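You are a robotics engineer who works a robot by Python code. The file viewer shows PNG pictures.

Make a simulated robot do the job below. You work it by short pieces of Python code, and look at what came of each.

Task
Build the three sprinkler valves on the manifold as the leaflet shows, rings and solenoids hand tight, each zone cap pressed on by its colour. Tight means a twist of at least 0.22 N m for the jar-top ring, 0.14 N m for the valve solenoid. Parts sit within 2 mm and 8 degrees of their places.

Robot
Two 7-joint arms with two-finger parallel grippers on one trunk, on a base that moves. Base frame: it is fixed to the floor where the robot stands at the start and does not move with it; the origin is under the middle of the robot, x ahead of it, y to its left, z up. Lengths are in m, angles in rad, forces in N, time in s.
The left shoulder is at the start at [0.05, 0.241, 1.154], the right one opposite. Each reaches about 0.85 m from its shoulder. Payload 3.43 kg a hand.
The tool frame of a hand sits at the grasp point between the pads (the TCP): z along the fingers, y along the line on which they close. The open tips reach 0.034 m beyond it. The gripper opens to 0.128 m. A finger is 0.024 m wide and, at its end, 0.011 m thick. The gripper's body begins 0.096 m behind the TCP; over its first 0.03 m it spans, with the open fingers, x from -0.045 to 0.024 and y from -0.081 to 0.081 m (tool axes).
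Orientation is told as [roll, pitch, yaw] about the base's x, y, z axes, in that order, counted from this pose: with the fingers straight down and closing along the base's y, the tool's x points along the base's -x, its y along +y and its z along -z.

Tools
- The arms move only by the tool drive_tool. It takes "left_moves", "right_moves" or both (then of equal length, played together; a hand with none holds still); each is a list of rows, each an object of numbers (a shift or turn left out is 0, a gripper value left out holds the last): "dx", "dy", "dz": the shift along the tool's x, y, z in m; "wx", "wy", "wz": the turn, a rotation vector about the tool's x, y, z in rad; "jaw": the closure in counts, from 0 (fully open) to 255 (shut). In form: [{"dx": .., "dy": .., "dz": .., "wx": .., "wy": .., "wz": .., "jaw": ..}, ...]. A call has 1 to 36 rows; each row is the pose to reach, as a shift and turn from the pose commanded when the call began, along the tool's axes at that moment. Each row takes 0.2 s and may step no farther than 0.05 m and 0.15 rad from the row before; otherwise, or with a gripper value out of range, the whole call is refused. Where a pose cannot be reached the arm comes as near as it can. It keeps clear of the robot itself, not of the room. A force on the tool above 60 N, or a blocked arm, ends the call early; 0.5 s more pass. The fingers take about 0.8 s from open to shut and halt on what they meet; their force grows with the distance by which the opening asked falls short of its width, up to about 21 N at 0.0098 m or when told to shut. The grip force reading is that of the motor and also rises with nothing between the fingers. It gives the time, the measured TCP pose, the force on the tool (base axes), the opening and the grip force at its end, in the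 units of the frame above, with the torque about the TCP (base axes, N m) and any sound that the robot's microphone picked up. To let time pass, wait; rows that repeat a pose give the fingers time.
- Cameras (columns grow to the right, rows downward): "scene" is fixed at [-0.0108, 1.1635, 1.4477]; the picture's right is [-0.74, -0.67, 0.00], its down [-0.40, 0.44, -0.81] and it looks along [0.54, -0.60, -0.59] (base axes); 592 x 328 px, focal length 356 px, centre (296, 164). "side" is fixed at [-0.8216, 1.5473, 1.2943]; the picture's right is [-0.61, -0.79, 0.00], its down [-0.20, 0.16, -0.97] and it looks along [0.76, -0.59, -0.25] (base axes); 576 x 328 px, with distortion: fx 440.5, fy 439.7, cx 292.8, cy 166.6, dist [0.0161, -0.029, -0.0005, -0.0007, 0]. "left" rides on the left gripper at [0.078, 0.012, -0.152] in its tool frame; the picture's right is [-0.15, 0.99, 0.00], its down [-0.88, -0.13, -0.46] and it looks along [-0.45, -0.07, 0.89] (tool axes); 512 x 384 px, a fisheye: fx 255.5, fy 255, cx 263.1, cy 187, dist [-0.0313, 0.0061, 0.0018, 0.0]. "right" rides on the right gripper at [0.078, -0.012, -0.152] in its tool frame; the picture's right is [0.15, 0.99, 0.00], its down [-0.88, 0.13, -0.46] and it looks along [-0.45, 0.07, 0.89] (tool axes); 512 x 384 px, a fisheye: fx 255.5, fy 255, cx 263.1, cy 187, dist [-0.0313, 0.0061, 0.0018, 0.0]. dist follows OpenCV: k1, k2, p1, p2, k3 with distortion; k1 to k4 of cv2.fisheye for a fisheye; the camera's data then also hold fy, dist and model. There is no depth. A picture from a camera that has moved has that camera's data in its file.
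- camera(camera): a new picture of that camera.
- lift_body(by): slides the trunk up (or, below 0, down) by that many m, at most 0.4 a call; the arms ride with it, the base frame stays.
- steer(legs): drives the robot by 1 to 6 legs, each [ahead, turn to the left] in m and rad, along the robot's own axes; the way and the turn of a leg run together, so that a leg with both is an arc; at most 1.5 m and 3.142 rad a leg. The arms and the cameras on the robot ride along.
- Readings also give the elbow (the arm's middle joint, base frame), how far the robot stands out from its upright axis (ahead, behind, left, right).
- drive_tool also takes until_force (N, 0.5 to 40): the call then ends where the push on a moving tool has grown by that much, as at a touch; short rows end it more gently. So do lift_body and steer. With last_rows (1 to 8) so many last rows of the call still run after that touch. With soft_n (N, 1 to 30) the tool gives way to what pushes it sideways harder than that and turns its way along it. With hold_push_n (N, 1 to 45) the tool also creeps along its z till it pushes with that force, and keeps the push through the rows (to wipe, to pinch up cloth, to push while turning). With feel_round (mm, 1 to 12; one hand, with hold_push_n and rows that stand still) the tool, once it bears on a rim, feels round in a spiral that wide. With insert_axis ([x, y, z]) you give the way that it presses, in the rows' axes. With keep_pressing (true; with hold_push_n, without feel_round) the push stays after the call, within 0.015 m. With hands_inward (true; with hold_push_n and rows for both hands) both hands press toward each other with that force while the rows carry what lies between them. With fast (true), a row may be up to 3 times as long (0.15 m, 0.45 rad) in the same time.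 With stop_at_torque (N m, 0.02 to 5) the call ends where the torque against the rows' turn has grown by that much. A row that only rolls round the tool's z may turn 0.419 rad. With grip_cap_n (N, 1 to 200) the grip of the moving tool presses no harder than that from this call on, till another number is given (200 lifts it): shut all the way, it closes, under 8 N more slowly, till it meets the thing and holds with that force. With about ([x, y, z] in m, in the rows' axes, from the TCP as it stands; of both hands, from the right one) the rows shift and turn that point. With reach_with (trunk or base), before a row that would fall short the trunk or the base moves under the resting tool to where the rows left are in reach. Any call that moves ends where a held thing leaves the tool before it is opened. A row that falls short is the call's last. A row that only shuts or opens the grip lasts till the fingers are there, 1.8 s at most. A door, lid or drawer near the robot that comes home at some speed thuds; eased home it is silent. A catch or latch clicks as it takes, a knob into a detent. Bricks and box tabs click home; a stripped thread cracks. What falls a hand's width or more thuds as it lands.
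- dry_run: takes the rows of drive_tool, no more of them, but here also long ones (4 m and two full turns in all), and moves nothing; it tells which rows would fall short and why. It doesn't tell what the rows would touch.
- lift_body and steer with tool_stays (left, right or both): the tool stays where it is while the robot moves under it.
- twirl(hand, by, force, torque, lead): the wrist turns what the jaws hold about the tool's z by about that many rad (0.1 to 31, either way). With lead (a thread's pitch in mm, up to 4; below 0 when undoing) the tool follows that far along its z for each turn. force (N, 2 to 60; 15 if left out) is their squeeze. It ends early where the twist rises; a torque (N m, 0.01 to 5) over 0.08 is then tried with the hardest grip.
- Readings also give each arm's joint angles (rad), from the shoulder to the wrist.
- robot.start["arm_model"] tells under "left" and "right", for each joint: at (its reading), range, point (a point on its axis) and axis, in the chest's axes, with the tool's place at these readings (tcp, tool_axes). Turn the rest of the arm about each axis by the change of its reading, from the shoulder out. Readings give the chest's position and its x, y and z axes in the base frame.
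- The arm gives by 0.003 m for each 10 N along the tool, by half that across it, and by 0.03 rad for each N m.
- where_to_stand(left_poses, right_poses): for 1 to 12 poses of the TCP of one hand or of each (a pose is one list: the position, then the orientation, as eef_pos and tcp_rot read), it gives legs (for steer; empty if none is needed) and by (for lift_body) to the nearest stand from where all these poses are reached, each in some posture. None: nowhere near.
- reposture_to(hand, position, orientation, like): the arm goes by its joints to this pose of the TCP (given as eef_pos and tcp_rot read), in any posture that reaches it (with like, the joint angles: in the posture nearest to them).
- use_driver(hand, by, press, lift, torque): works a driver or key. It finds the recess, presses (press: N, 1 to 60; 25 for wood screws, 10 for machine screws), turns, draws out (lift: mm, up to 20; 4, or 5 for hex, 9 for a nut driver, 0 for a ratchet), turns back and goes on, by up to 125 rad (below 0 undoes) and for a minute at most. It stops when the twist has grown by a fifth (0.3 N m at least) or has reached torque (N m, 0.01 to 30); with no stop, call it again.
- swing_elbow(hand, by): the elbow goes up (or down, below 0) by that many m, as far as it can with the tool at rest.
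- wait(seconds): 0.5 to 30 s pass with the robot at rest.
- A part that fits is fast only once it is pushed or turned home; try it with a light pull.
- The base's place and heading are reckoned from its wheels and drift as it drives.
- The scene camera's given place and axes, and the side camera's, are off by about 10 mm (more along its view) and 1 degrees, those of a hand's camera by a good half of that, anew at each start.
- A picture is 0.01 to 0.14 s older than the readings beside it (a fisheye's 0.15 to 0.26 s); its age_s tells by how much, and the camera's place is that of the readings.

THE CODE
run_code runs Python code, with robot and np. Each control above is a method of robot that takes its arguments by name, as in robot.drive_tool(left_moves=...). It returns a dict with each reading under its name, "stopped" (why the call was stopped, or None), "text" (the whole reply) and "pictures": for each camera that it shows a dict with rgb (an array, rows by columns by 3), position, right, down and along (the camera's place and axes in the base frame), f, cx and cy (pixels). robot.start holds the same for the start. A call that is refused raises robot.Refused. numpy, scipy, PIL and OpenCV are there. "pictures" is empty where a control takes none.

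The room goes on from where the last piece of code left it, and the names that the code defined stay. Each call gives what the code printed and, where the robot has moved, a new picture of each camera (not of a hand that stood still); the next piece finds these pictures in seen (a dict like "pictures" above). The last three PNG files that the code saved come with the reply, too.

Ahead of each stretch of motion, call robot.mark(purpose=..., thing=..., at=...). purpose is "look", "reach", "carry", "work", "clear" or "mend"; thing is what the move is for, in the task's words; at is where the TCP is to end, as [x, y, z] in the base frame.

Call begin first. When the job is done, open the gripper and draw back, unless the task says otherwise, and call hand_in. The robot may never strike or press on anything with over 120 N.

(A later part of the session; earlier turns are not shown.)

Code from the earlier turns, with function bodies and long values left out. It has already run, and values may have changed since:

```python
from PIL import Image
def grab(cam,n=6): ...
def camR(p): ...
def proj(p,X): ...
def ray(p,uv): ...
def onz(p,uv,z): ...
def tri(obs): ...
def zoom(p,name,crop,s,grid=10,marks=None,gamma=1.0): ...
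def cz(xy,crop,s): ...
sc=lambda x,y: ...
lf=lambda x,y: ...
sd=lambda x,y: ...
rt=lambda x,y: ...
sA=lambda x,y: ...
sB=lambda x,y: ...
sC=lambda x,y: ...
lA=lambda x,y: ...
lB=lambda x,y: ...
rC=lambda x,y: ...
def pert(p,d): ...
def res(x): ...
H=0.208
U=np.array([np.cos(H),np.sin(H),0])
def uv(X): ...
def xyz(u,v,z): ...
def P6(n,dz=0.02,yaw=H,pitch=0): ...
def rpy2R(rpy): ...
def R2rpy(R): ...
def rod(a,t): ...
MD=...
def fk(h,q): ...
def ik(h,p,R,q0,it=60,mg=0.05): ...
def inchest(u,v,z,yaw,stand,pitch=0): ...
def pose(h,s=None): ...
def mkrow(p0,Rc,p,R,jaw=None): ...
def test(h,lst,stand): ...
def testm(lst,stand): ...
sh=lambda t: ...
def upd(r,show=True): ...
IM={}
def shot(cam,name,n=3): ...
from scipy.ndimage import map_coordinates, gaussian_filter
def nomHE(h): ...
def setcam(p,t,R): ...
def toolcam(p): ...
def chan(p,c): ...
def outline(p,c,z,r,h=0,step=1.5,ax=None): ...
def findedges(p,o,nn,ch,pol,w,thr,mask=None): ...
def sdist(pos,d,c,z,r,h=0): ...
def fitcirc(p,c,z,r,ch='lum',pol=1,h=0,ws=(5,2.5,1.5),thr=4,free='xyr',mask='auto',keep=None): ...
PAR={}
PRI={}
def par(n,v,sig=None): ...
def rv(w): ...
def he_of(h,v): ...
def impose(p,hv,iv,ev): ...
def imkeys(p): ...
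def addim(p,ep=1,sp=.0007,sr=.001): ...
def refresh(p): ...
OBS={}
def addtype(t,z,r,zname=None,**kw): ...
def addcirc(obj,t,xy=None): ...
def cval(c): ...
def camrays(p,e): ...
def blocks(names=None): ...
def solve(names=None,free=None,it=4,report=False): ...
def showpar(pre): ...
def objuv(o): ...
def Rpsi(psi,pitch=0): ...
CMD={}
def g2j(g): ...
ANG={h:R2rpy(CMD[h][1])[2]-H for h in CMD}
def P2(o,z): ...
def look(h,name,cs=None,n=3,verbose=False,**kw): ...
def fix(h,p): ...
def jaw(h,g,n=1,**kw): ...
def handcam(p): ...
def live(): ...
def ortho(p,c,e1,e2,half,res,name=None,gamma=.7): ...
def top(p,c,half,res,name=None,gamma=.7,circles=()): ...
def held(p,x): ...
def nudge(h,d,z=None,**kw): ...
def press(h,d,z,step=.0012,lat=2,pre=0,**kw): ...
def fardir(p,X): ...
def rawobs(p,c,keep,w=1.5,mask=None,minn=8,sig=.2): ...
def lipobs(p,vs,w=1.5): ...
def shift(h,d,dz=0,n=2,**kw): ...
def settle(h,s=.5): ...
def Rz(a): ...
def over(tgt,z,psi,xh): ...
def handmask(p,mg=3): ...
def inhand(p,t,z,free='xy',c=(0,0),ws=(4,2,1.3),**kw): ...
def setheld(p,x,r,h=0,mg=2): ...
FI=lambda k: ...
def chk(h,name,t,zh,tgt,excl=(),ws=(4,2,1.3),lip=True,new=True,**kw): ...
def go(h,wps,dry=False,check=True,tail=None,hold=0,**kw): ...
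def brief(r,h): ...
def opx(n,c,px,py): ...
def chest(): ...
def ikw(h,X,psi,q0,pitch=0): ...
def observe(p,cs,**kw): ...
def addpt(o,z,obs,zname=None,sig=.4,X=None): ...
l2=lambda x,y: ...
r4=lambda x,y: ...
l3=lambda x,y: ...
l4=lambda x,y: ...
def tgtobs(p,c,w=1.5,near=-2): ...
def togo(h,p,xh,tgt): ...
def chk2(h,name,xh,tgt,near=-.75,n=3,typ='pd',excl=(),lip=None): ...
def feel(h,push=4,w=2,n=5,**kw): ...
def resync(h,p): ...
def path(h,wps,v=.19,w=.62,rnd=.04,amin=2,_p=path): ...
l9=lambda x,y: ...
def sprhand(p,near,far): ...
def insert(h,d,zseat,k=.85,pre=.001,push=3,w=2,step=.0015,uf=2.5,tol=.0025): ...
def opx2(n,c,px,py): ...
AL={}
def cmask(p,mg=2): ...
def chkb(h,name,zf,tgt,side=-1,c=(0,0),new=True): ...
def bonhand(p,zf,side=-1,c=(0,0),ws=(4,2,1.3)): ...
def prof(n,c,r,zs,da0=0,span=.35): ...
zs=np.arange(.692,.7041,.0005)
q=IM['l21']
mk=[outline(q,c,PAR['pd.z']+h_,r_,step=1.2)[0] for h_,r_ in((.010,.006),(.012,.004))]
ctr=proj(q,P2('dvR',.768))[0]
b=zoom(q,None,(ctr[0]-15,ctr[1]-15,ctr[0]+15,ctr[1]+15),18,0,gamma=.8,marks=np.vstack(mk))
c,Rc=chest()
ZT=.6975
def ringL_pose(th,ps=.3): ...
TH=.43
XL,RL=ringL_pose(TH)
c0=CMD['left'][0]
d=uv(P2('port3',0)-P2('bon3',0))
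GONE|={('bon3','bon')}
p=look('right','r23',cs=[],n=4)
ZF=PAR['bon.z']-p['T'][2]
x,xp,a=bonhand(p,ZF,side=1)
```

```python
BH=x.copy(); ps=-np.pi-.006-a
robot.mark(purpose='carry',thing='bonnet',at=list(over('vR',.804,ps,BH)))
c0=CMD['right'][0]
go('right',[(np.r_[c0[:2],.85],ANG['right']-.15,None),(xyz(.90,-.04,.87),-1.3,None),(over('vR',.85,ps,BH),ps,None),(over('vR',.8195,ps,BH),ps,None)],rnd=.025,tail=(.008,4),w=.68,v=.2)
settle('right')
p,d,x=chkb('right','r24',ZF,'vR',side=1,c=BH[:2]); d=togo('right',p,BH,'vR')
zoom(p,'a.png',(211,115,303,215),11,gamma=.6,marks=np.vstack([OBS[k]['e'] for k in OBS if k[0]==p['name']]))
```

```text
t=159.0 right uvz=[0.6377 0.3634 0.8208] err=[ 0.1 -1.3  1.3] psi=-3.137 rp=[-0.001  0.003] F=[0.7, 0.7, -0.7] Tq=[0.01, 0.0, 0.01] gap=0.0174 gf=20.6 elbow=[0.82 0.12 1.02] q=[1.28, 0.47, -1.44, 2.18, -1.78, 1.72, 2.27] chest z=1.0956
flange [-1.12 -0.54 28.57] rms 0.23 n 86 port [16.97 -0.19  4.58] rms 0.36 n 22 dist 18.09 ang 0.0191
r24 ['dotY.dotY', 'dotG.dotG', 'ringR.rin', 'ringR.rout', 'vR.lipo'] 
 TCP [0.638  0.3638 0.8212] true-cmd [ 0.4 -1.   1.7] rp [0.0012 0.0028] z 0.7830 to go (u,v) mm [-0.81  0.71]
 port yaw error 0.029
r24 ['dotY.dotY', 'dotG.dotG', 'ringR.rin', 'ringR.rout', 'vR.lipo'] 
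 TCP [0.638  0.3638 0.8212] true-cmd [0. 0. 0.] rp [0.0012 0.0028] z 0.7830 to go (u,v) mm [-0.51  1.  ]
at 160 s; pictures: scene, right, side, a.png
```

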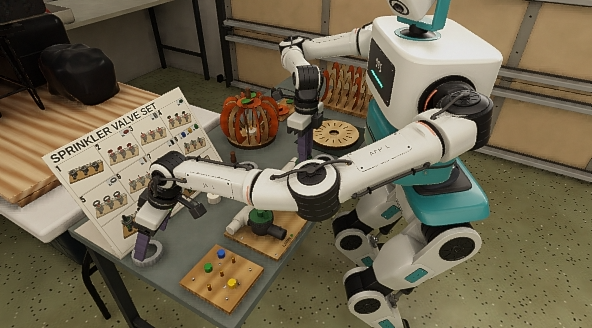

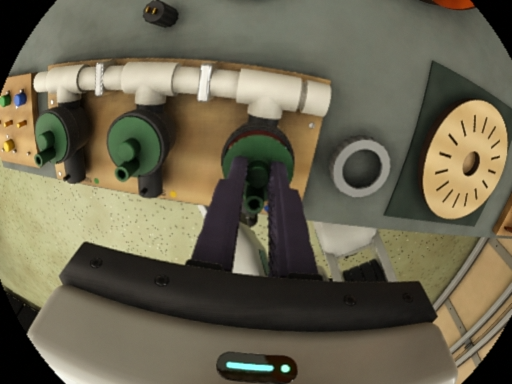

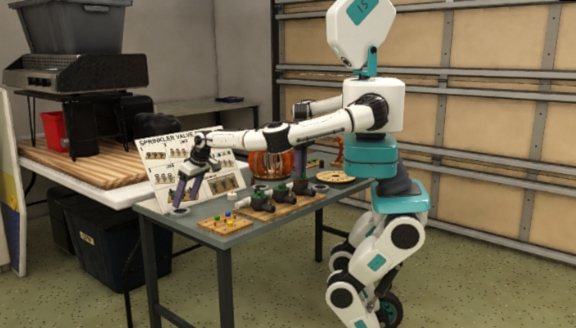

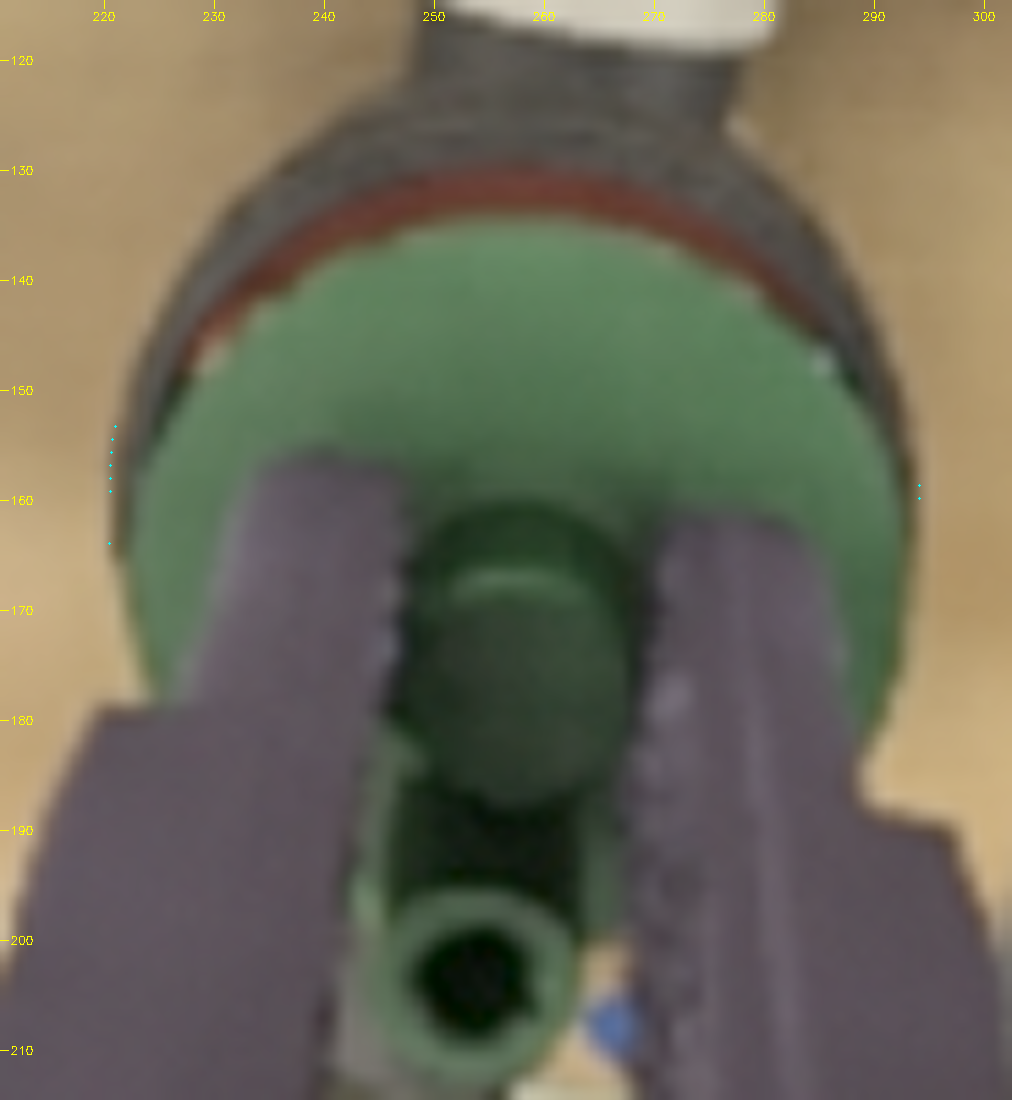

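```python
felt=insert('right',d,.804,pre=.002,uf=3,tol=.003)
p,d,x=chkb('right','r25',ZF,'vR',side=1,c=BH[:2])
if felt: resync('right',p)
zoom(p,'a.png',(211,120,303,220),11,gamma=.6)
```

```text
t=162.5 right uvz=[0.6346 0.363  0.8076] err=[-3.  -1.7  6.6] psi=-3.137 rp=[-0.001  0.003] F=[-1.3, -0.1, -0.1] Tq=[-0.03, 0.05, -0.02] gap=0.0174 gf=20.9 elbow=[0.81 0.12 1.01] q=[1.26, 0.47, -1.47, 2.18, -1.83, 1.7, 2.27] chest z=1.0956
    ["stopped in row 12 (right hand): the force on the tool changed by as much as was asked; the commanded pose now lies on the row's line, as far along as the tool got"]
caught at 0.8076, seat 0.8040
t=169.3 right uvz=[0.6357 0.3648 0.805 ] err=[-1.9  0.2 -2.6] psi=-3.123 rp=[0.003 0.   ] F=[0.7, 0.3, -0.4] Tq=[0.03, 0.02, 0.0] gap=0.0174 gf=20.4 elbow=[0.81 0.12 1.  ] q=[1.25, 0.47, -1.47, 2.17, -1.83, 1.69, 2.24] chest z=1.0955
    ['the right tool went since the first touch: [0.0, 0.0018, -0.0027]', 'stopped in row 5 (right hand): it sank and bears again, or is held from two sides; the commanded pose is now the measured one']
flange [-0.07 -0.23 29.08] rms 0.13 n 90 port [17.27 -0.31  4.51] rms 0.33 n 21 dist 17.34 ang -0.0045
r25 ['dotY.dotY', 'dotG.dotG', 'ringR.rin', 'ringR.rout', 'vR.lipo', 'vR.lipn'] 
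 TCP [0.6373 0.3653 0.8036] true-cmd [ 1.6  0.5 -1.4] rp [ 0.0041 -0.0009] z 0.7654 to go (u,v) mm [ 0.75 -0.35]
 port yaw error 0.021
at 170 s; pictures: scene, right, side, a.png
```

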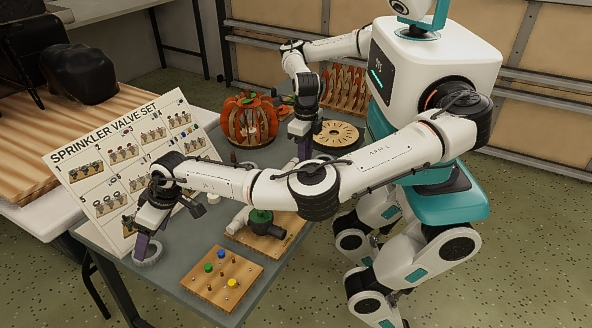

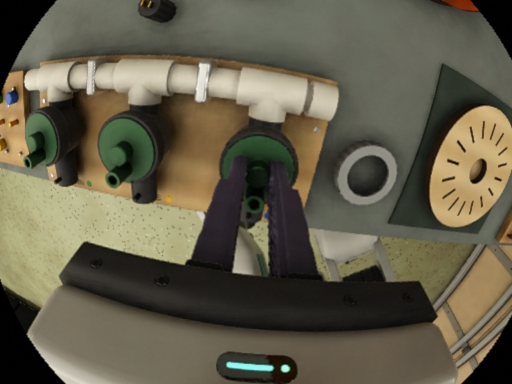

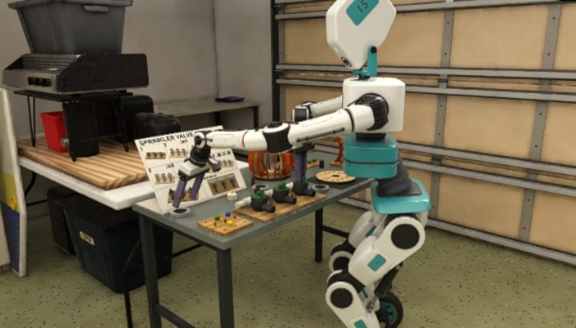

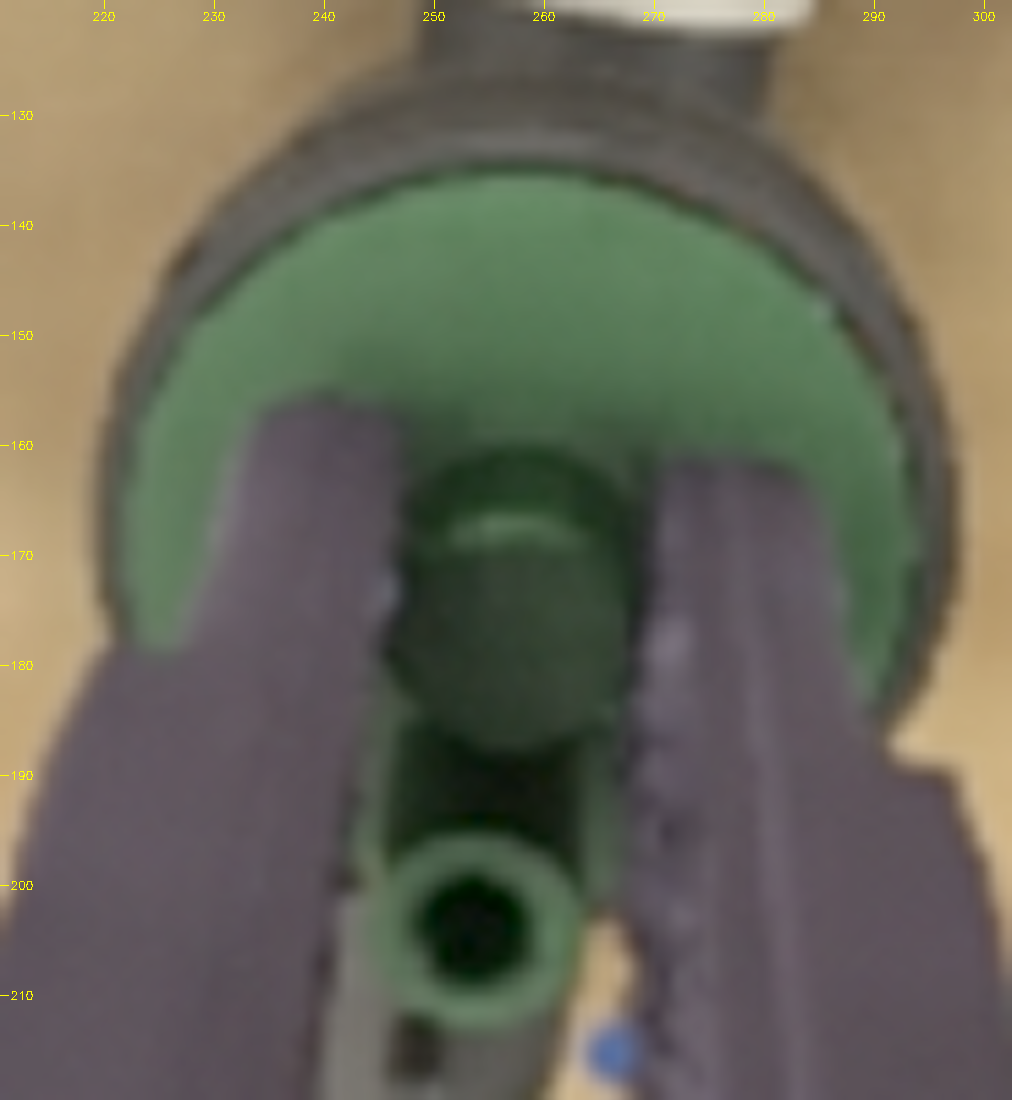

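```python
GONE|={('dvR','pd')}
c0=CMD['right'][0]
for ps in(-np.pi/2,-2.3):
  for zz in(.80,.78):
    G=go('right',[(np.r_[c0[:2],.84],ANG['right']+.1,.029),(xyz(.645,.30,.835),ps-.3,.088),(P2('ringR',zz),ps,.088),(P2('ringR',.7342),ps,.088)],rnd=.02,tail=(.012,3),dry=True)
X,e=tri([(IM['r2'],cz((462,217),(380,20),6)),(IM['l2'],cz((90,485),(15,100),6))]); print('pinR',uv(X),e)
zoom(IM['l21'],'a.png',(115,70,425,135),4,gamma=.6)
```

```text
19 right hand would fall short: row 14 (row 14: joint 4 at its end (1 is at the shoulder); short by 0.019 m and 0.07 rad; another posture of the arm reaches the last pose; with reach_with the robot looks for a place from which the rows are in reach)
18 every row is in reach
13 right hand would fall short: row 8 (row 8: joint 4 at its end (1 is at the shoulder); short by 0.023 m and 0.087 rad; another posture of the arm reaches the last pose; with reach_with the robot looks for a place from which the rows are in reach)
12 every row is in reach
pinR [0.5777 0.3662 0.7509] [[0.1, -0.3], [0.2, 0.2]]
at 170 s; pictures: scene, side, a.png
```

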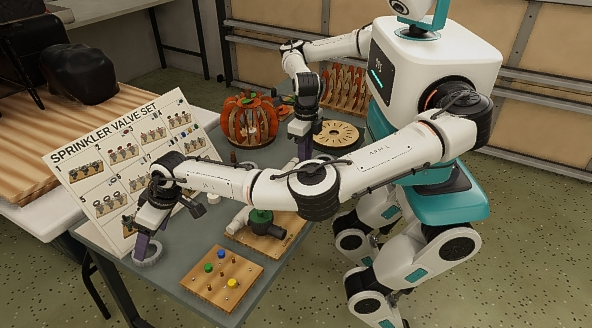

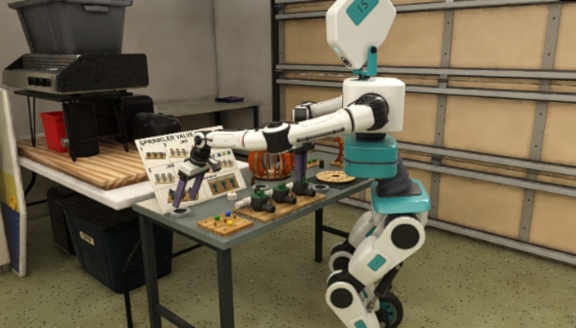

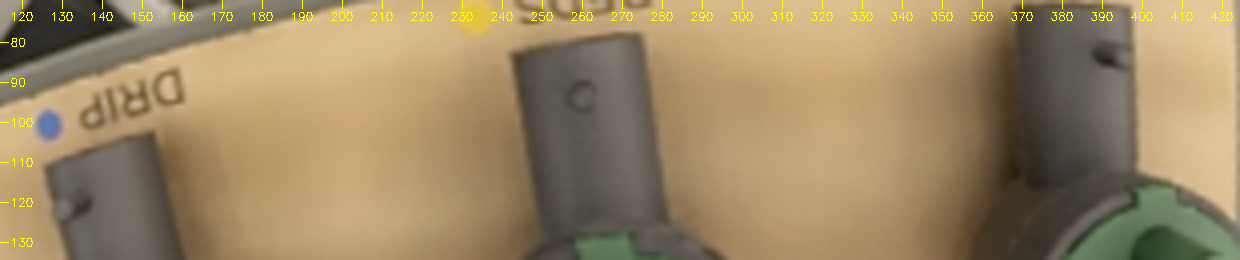

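```python
robot.mark(purpose='clear',thing='bonnet',at=list(P2('vR',.84)))
jaw('right',.029)
robot.mark(purpose='reach',thing='jar-top ring',at=list(P2('ringR',.734)))
c0=CMD['right'][0]; ps=-1.7
go('right',[(np.r_[c0[:2],.842],ANG['right']+.05,.029),(xyz(.645,.29,.83),ps-.3,.088),(P2('ringR',.778),ps,.088),(P2('ringR',.7342),ps,.088)],rnd=.018,tail=(.012,3))
jaw('right',None)
GONE|={('ringR','rin'),('ringR','rout')}
p=look('right','r26',cs=live(),n=3); solve(names=['r26'],free=FI); print(uv(p['T']),[k[1] for k in OBS if k[0]=='r26'])
def ringhand(p,zr,c=(0,0),ws=(4,2,1.3),tilt=None):
    hc=handcam(p)
    if tilt is not None: Q=rv([0,tilt,0]); hc=setcam(hc,Q@hc['position'],Q@camR(hc))
    m=cmask(p,1)
    x,e,rms=fitcirc(hc,c,zr,.0254,'lum',-1,0,ws=ws,thr=8,free='xyr',mask=m); x2,e2,rms2=fitcirc(hc,x[:2],zr,.0361,'lum',1,0,ws=(2,1.3),thr=8,free='xyr',mask=m)
    print('ring in',(x[[0,1,3]]*1e3).round(2),'rms %.2f n %d'%(rms,len(e)),'out',(x2[[0,1,3]]*1e3).round(2),'rms %.2f n %d'%(rms2,len(e2))); p['he']=np.vstack([e,e2]); return x
ZR=PAR['ring.z']-p['T'][2]; RH=ringhand(p,ZR); print(ZR)
zoom(p,'a.png',(190,115,330,245),8,gamma=.7,marks=p['he'])
```

```text
t=170.6 right uvz=[0.6357 0.3649 0.805 ] err=[-1.6 -0.4  1.4] psi=-3.123 rp=[0.003 0.   ] F=[-0.5, -0.5, 0.3] Tq=[0.01, 0.02, -0.02] gap=0.0285 gf=0.1 elbow=[0.81 0.12 1.  ] q=[1.25, 0.47, -1.47, 2.17, -1.83, 1.69, 2.24] chest z=1.0956
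t=174.5 right uvz=[0.6285 0.2435 0.7337] err=[-1.4  1.1 -0.5] psi=-1.697 rp=[0.001 0.005] F=[0.9, -0.4, 1.5] Tq=[-0.02, 0.08, 0.04] gap=0.0871 gf=0.0 elbow=[ 0.8 -0.   1. ] q=[1.11, 0.85, -1.7, 2.47, -2.14, 1.52, 0.8] chest z=1.0954
t=175.5 right uvz=[0.6285 0.2436 0.7337] err=[-1.3  1.2 -0.5] psi=-1.700 rp=[-0.001  0.003] F=[0.3, 0.4, 3.2] Tq=[-0.03, -0.07, 0.02] gap=0.0737 gf=21.1 elbow=[0.81 0.   1.  ] q=[1.11, 0.86, -1.7, 2.47, -2.14, 1.52, 0.8] chest z=1.0953
[0.6292 0.2447 0.7333] [('dotB', 'dotB')]
ring in [ 2.02 -0.22 25.2 ] rms 0.17 n 127 out [ 2.13 -0.21 36.08] rms 0.22 n 160
-0.019351021635015675
at 176 s; pictures: scene, right, side, a.png
```

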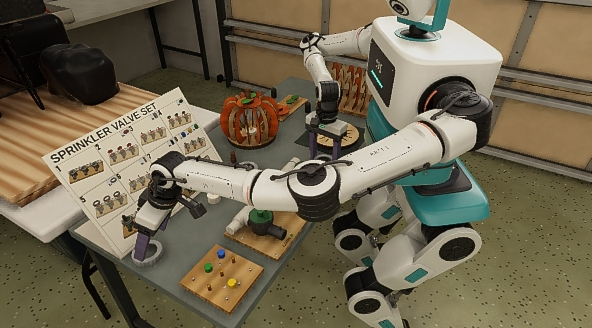

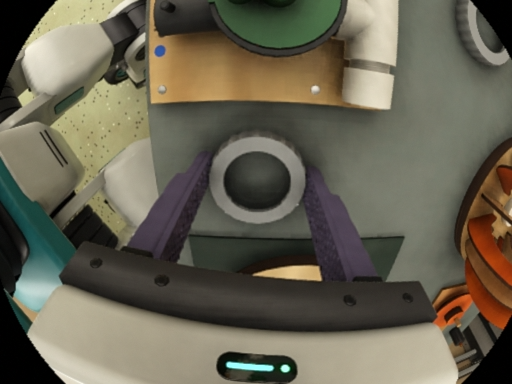

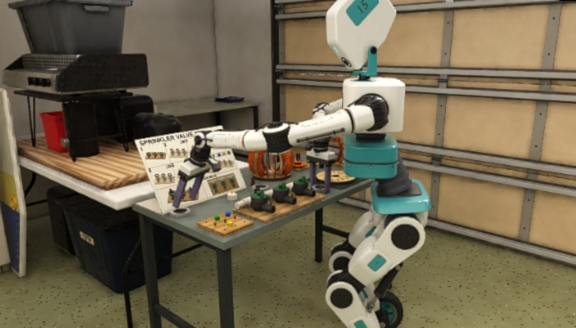

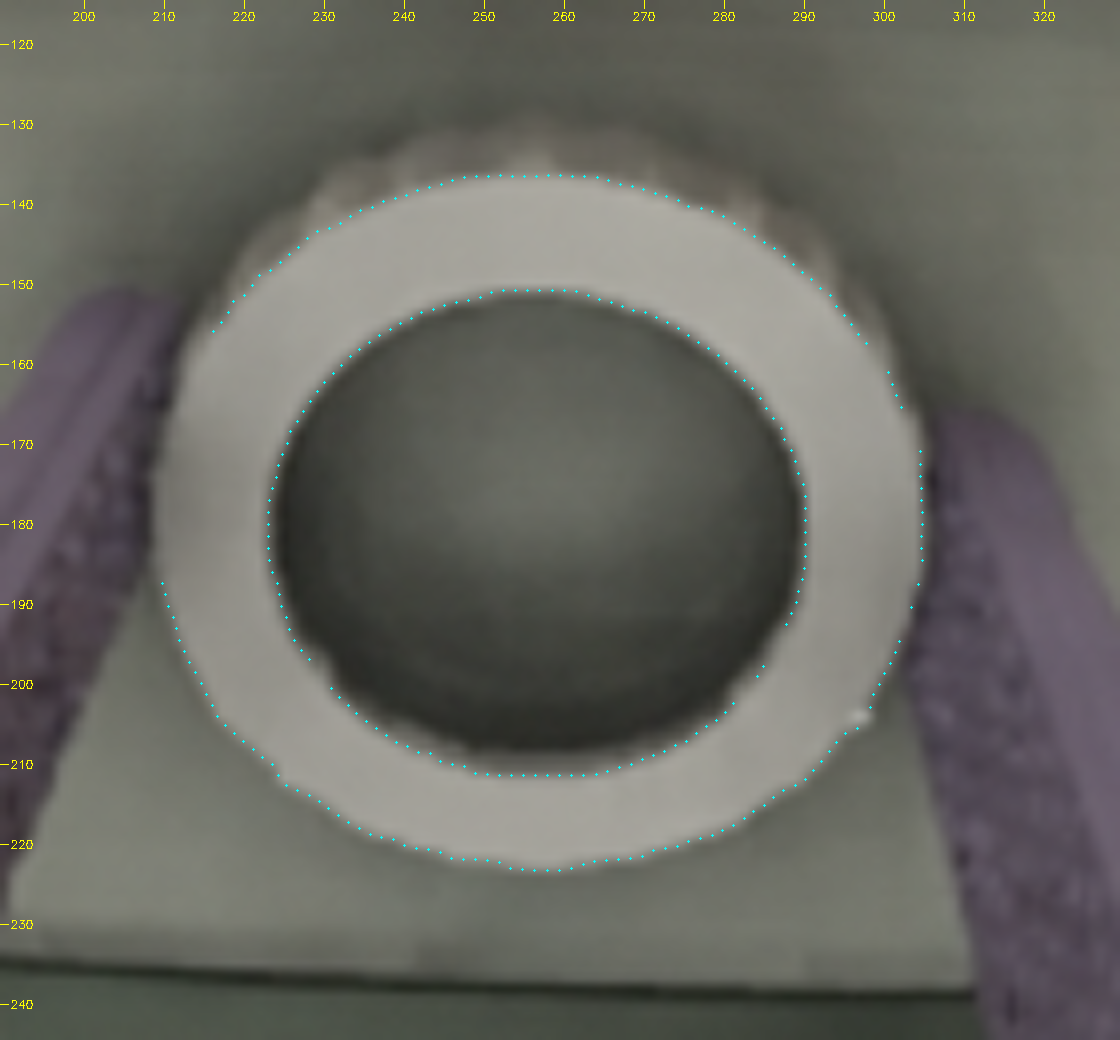

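```python
addtype('ph',.791,.0045,ch='lum',pol=-1,h=0,thr=5)
for v_ in 'RML':
    addcirc('p'+v_,'ph',(P2('v'+v_,0)-.017*U)[:2]); PRI[f'p{v_}.x']=(PAR[f'p{v_}.x'],.001); PRI[f'p{v_}.y']=(PAR[f'p{v_}.y'],.001)
for n,vs in(('l19','L'),('l20','L'),('l21','L'),('r24','LM'),('r25','LM')): print(n,observe(IM[n],[('p'+v_,'ph') for v_ in vs],ws=(2.5,1.5),maxrms=.4,maxshift=.003))
solve(it=2); showpar(['ph.']); print([(o,objuv(o)) for o in('pL','vL','pM','vM','vR')])
ps=0.; off=-.0015*U
robot.mark(purpose='carry',thing='jar-top ring',at=list(over('vR',.795,ps,RH)))
c0=CMD['right'][0]; zb=ZR-.0165
go('right',[(np.r_[c0[:2],.775],ANG['right']+.1,None),(xyz(.648,.28,.84),-.9,None),(over('vR',.845,ps,RH)+off,ps,None),(over('vR',.8075,ps,RH)+off,ps,None)],rnd=.015,tail=(.010,4))
settle('right')
def chkr(h,name,zr,tgt,c,new=True,tilt=None):
    if new: p=shot(h,name,3); addim(p)
    p=IM[name]; x=ringhand(p,zr,c,ws=(2.5,1.3),tilt=tilt)
    observe(p,[c for c in live() if c[0] not in(tgt,)],ws=(4,2),maxshift=.005,maxrms=.4); solve(names=[name],free=FI,it=3)
    xh=x[:3] if tilt is None else rv([0,-tilt,0])@x[:3]
    d=togo(h,p,xh,tgt); fix(h,p); return p,d,x
p,d,x=chkr('right','r27',ZR,'vR',RH[:2])
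zoom(p,'a.png',(190,105,330,235),8,gamma=.7,marks=np.vstack([p['he'],outline(p,P2('pR',0),PAR['ph.z'],.0075)[0]]))
```

```text
l19 [('pL', 'ph')]
l20 [('pL', 'ph')]
l21 [('pL', 'ph')]
r24 [('pL', 'ph'), ('pM', 'ph')]
r25 [('pL', 'ph'), ('pM', 'ph')]
ph.z=791.0±0.6; ph.r=4.3±0.1
[('pL', array([0.6222, 0.6006])), ('vL', array([0.6395, 0.6003])), ('pM', array([0.6215, 0.4829])), ('vM', array([0.6386, 0.4828])), ('vR', array([0.6379, 0.365 ]))]
Traceback (most recent call last):
  File "code72", line 10, in <module>
    go('right',[(np.r_[c0[:2],.775],ANG['right']+.1,None),(xyz(.648,.28,.84),-.9,None),(over('vR',.845,ps,RH)+off,ps,None),(over('vR',.8075,ps,RH)+off,ps,None)],rnd=.015,tail=(.010,4))
    ~~^^^^^^^^^^^^^^^^^^^^^^^^^^^^^^^^^^^^^^^^^^^^^^^^^^^^^^^^^^^^^^^^^^^^^^^^^^^^^^^^^^^^^^^^^^^^^^^^^^^^^^^^^^^^^^^^^^^^^^^^^^^^^^^^^^^^^^^^^^^^^^^^^^^^^^^^^^^^^^^^^^^^^^^^^^^^^^^^^^
  File "code37", line 16, in go
    if 'every row' not in t: raise Exception(t)
                             ^^^^^^^^^^^^^^^^^^
Exception: right hand would fall short: row 2 (row 2: joint 4 at its end (1 is at the shoulder); short by 0.017 m and 0.07 rad; another posture of the arm reaches the last pose; with reach_with the robot looks for a place from which the rows are in reach)
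at 176 s; pictures: scene, side
```

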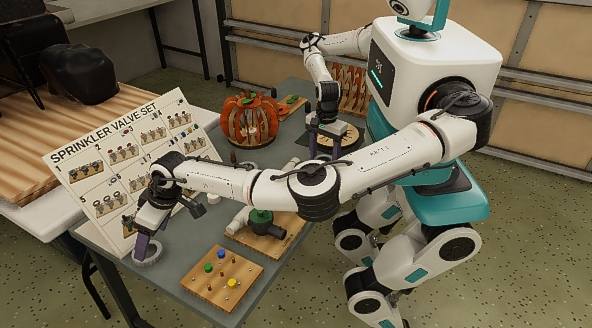

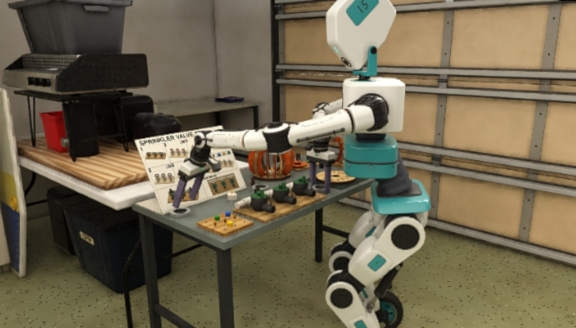

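```python
go('right',[(np.r_[c0[:2],.75],ANG['right'],None),(xyz(.652,.258,.79),-1.4,None),(xyz(.65,.29,.842),-.8,None),(over('vR',.845,ps,RH)+off,ps,None),(over('vR',.8075,ps,RH)+off,ps,None)],rnd=.015,tail=(.010,4))
settle('right')
def chkr(h,name,zr,tgt,c,new=True,tilt=None):
    if new: p=shot(h,name,3); addim(p)
    p=IM[name]; x=ringhand(p,zr,c,ws=(2.5,1.3),tilt=tilt)
    observe(p,[c for c in live() if c[0] not in(tgt,)],ws=(4,2),maxshift=.005,maxrms=.4); solve(names=[name],free=FI,it=3)
    xh=x[:3] if tilt is None else rv([0,-tilt,0])@x[:3]
    d=togo(h,p,xh,tgt); fix(h,p); return p,d,x
p,d,x=chkr('right','r27',ZR,'vR',RH[:2])
zoom(p,'a.png',(190,105,330,235),8,gamma=.7,marks=np.vstack([p['he'],outline(p,P2('pR',0),PAR['ph.z'],.0075)[0]]))
```

```text
t=179.8 right uvz=[0.633  0.3649 0.8073] err=[-1.4 -0.4 -0.2] psi=-0.001 rp=[0.003 0.001] F=[-0.3, -0.8, -0.4] Tq=[0.01, 0.02, 0.02] gap=0.0737 gf=20.9 elbow=[0.82 0.13 1.04] q=[1.39, 0.47, -1.6, 2.18, -1.77, 1.57, -0.84] chest z=1.099
ring in [ 2.1  -0.22 25.22] rms 0.20 n 128 out [ 2.03 -0.23 36.01] rms 0.27 n 63
r27 ['dotB.dotB', 'dotY.dotY', 'dotG.dotG', 'ringL.rin', 'ringL.rout', 'pR.ph', 'pM.ph', 'pL.ph'] 
 TCP [0.6336 0.3656 0.8071] true-cmd [-0.9  0.4 -0.4] rp [0.0058 0.0005] z 0.7877 to go (u,v) mm [ 2.29 -0.5 ]
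at 180 s; pictures: scene, right, side, a.png
```

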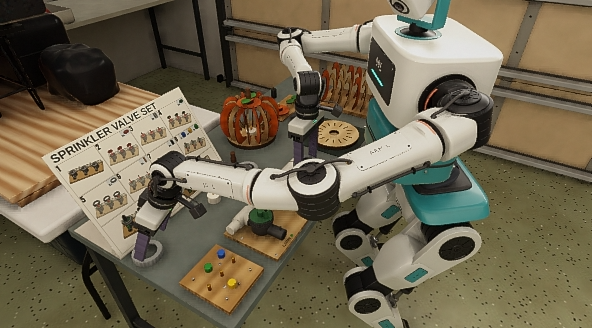

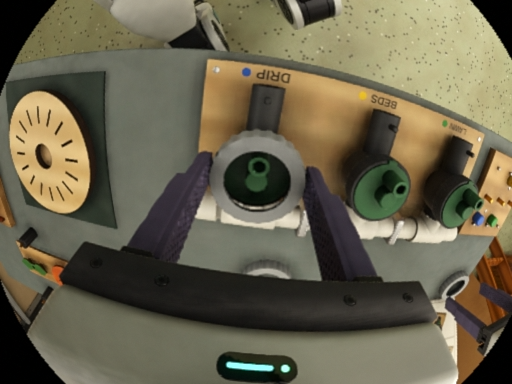

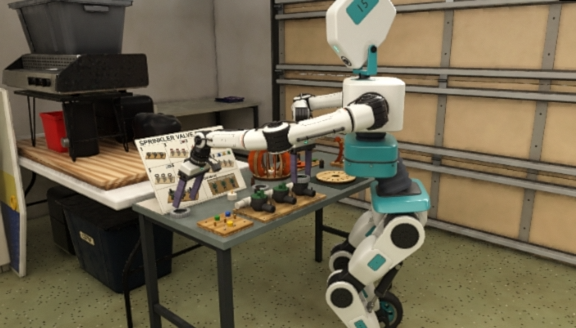

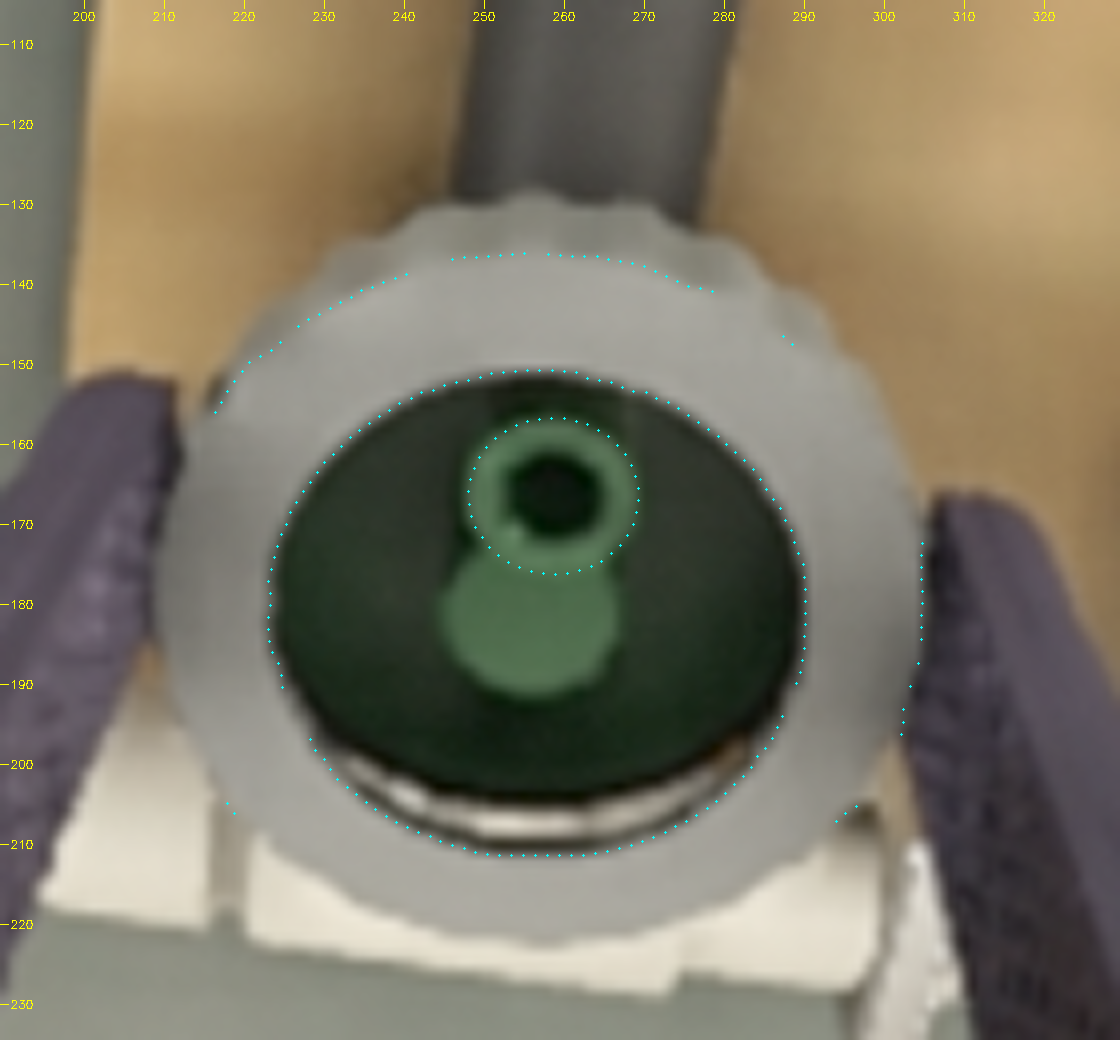

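```python
press('right',d*.9,.784,lat=2,pre=.003,step=.0015,until_force=3); settle('right')
p,d,x=chkr('right','r28',ZR,'vR',RH[:2])
zoom(p,'a.png',(190,110,330,240),8,gamma=.7)
```

```text
t=182.3 right uvz=[0.6357 0.3642 0.8002] err=[ 0.1 -1.  16.2] psi=-0.001 rp=[ 0.003 -0.001] F=[0.7, 0.4, 1.2] Tq=[0.0, -0.04, -0.03] gap=0.0737 gf=21.4 elbow=[0.82 0.13 1.05] q=[1.38, 0.48, -1.61, 2.17, -1.79, 1.56, -0.85] chest z=1.099
    ["stopped in row 7 (right hand): the force on the tool changed by as much as was asked; the commanded pose now lies on the row's line, as far along as the tool got"]
ring in [ 1.92 -0.22 25.13] rms 0.15 n 134 out [ 1.81 -0.22 35.84] rms 0.22 n 59
r28 ['dotB.dotB', 'dotY.dotY', 'dotG.dotG', 'ringL.rin', 'ringL.rout', 'pR.ph', 'pM.ph', 'pL.ph'] 
 TCP [0.636  0.3649 0.7992] true-cmd [ 0.4 -0.3 -1. ] rp [ 0.004  -0.0004] z 0.7798 to go (u,v) mm [-0.01  0.24]
at 183 s; pictures: scene, right, side, a.png
```

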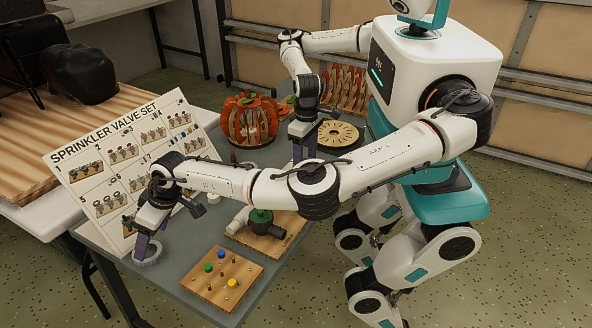

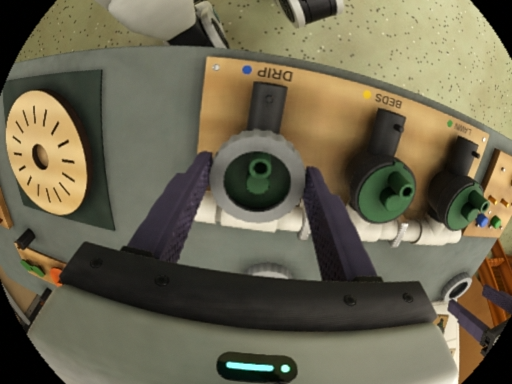

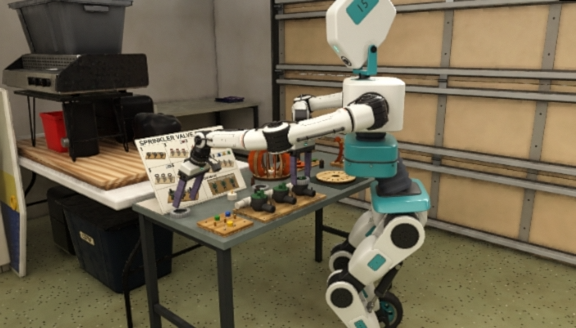

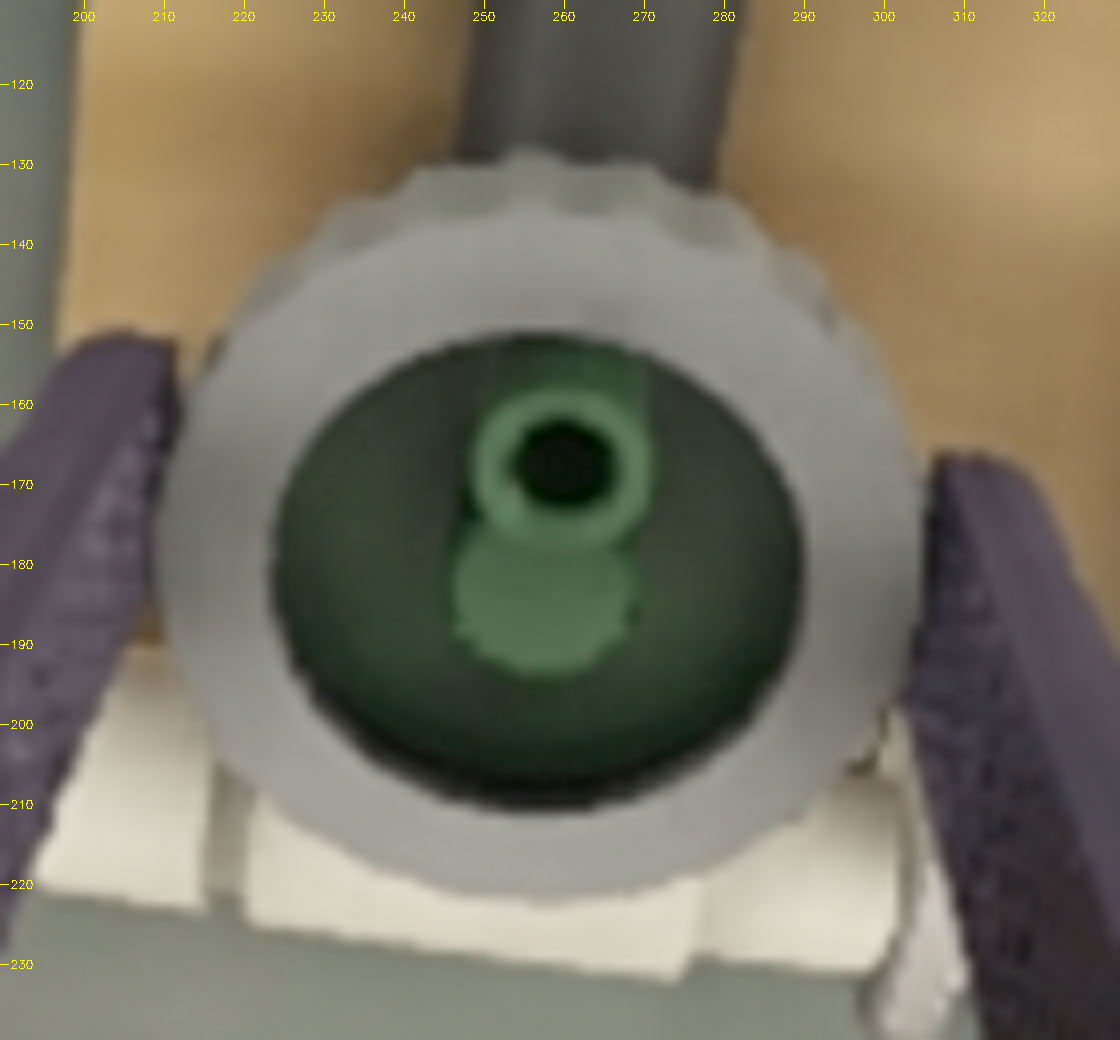

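```python
robot.mark(purpose='work',thing='jar-top ring',at=list(over('vR',.79,ps,RH)))
feel('right',3,1.5); settle('right')
p,d,x=chkr('right','r29',ZR,'vR',RH[:2]); resync('right',p)
zoom(p,'a.png',(190,110,330,240),8,gamma=.7)
```

```text
t=199.8 right uvz=[0.6353 0.3644 0.8004] err=[-0.7 -0.5  1.2] psi=0.011 rp=[0.009 0.006] F=[1.5, -0.1, 1.1] Tq=[-0.05, -0.06, 0.01] gap=0.0735 gf=21.0 elbow=[0.82 0.13 1.04] q=[1.37, 0.48, -1.6, 2.17, -1.79, 1.56, -0.87] chest z=1.0989
    ['the right tool went since the first touch: [-0.0003, 0.0, 0.0002]']
ring in [ 2.11 -0.22 25.14] rms 0.18 n 132 out [ 2.   -0.21 35.9 ] rms 0.31 n 68
r29 ['dotB.dotB', 'dotY.dotY', 'dotG.dotG', 'ringL.rin', 'ringL.rout', 'pR.ph', 'pM.ph', 'pL.ph'] 
 TCP [0.6356 0.3651 0.7993] true-cmd [ 0.3  0.7 -1.1] rp [0.0091 0.007 ] z 0.7799 to go (u,v) mm [ 0.34 -0.06]
at 200 s; pictures: scene, side, a.png
```

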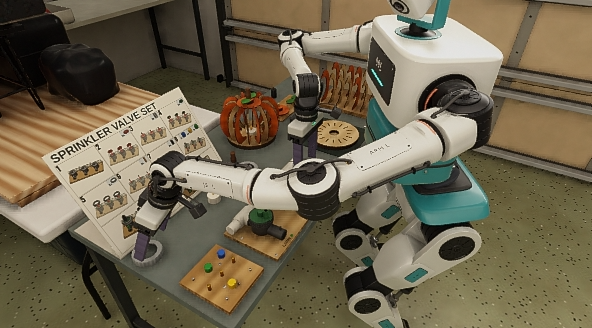

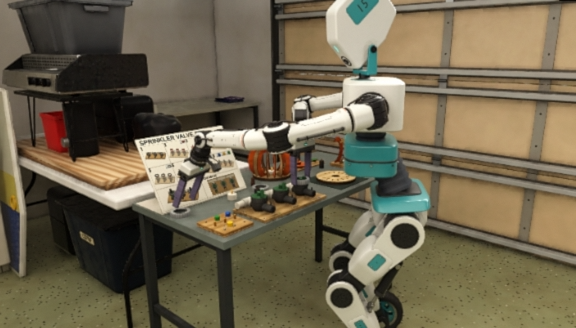

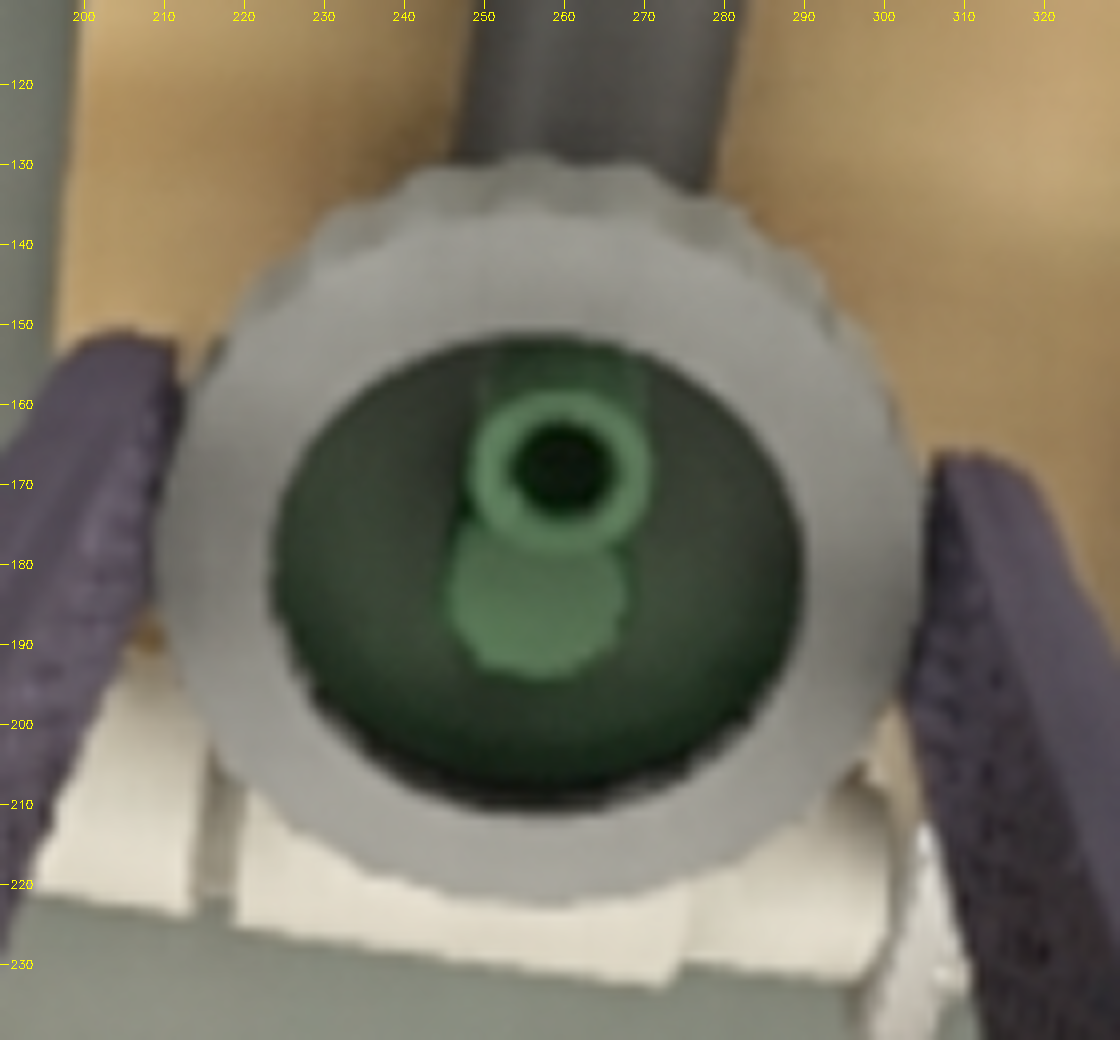

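```python
def turn(h,axis,xh,dpsi,push=4,tq=.25,step=.148,**kw):
    p0,Rc=CMD[h]; a0=R2rpy(Rc)[2]-H; a0+=2*np.pi*np.round((ANG[h]-a0)/(2*np.pi)); n=int(np.ceil(abs(dpsi)/step)); rows=[]
    for i in range(n):
        a=a0+dpsi*(i+1)/n; X=np.r_[(axis-Rz(a+H)@np.r_[xh[:2],0])[:2],p0[2]]; R=Rpsi(a); r=mkrow(p0,Rc,X,R)
        w=np.array([r['wx'],r['wy'],r['wz']]); th=np.linalg.norm(w); want=-(a-a0)
        if abs(want)>np.pi-.3:   # keep the rotation vector on the long way round
            ax=w/th*np.sign(w[2]); t2=th*np.sign(w[2]); t2+=2*np.pi*np.round((want-t2)/(2*np.pi)); w=ax*t2; r.update(wx=float(w[0]),wy=float(w[1]),wz=float(w[2]))
        rows.append(r)
    t=robot.dry_run(**{h+'_moves':rows})['text']; assert 'every row' in t,t
    r=upd(robot.drive_tool(**{h+'_moves':rows},hold_push_n=push,stop_at_torque=tq,**kw),False)
    t,R=pose(h); a=R2rpy(R)[2]-H; q7=r[h+'_joint angles'][6]; a+=2*np.pi*np.round((a0+dpsi/2-a)/(2*np.pi)); ANG[h]=a; CMD[h]=[t,R if r['stopped'] else Rpsi(a0+dpsi)]; brief(r,h); return r
turn('right',P2('vR',0),RH,-3.6); settle('right')
p,d,x=chkr('right','r30',ZR,'vR',RH[:2])
zoom(p,'a.png',(190,110,330,240),8,gamma=.7)
```

```text
t=205.7 right uvz=[0.64   0.364  0.7975] err=[0. 0. 0.] psi=2.715 rp=[ 0.001 -0.001] F=[2.6, -2.6, 2.4] Tq=[0.01, 0.02, 0.07] gap=0.0735 gf=20.9 elbow=[0.79 0.12 0.96] q=[1.03, 0.45, -1.28, 2.16, -1.96, 1.86, 2.61] chest z=1.099
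ring in [ 2.25 -0.23 25.1 ] rms 0.14 n 120 out [ 2.3  -0.21 35.94] rms 0.18 n 101
r30 ['dotB.dotB', 'dotY.dotY', 'pR.ph'] 
 TCP [0.6398 0.3638 0.7972] true-cmd [-0.2 -0.2 -0.3] rp [ 0.0007 -0.0004] z 0.7778 to go (u,v) mm [0.1  0.11]
at 206 s; pictures: scene, right, side, a.png
```

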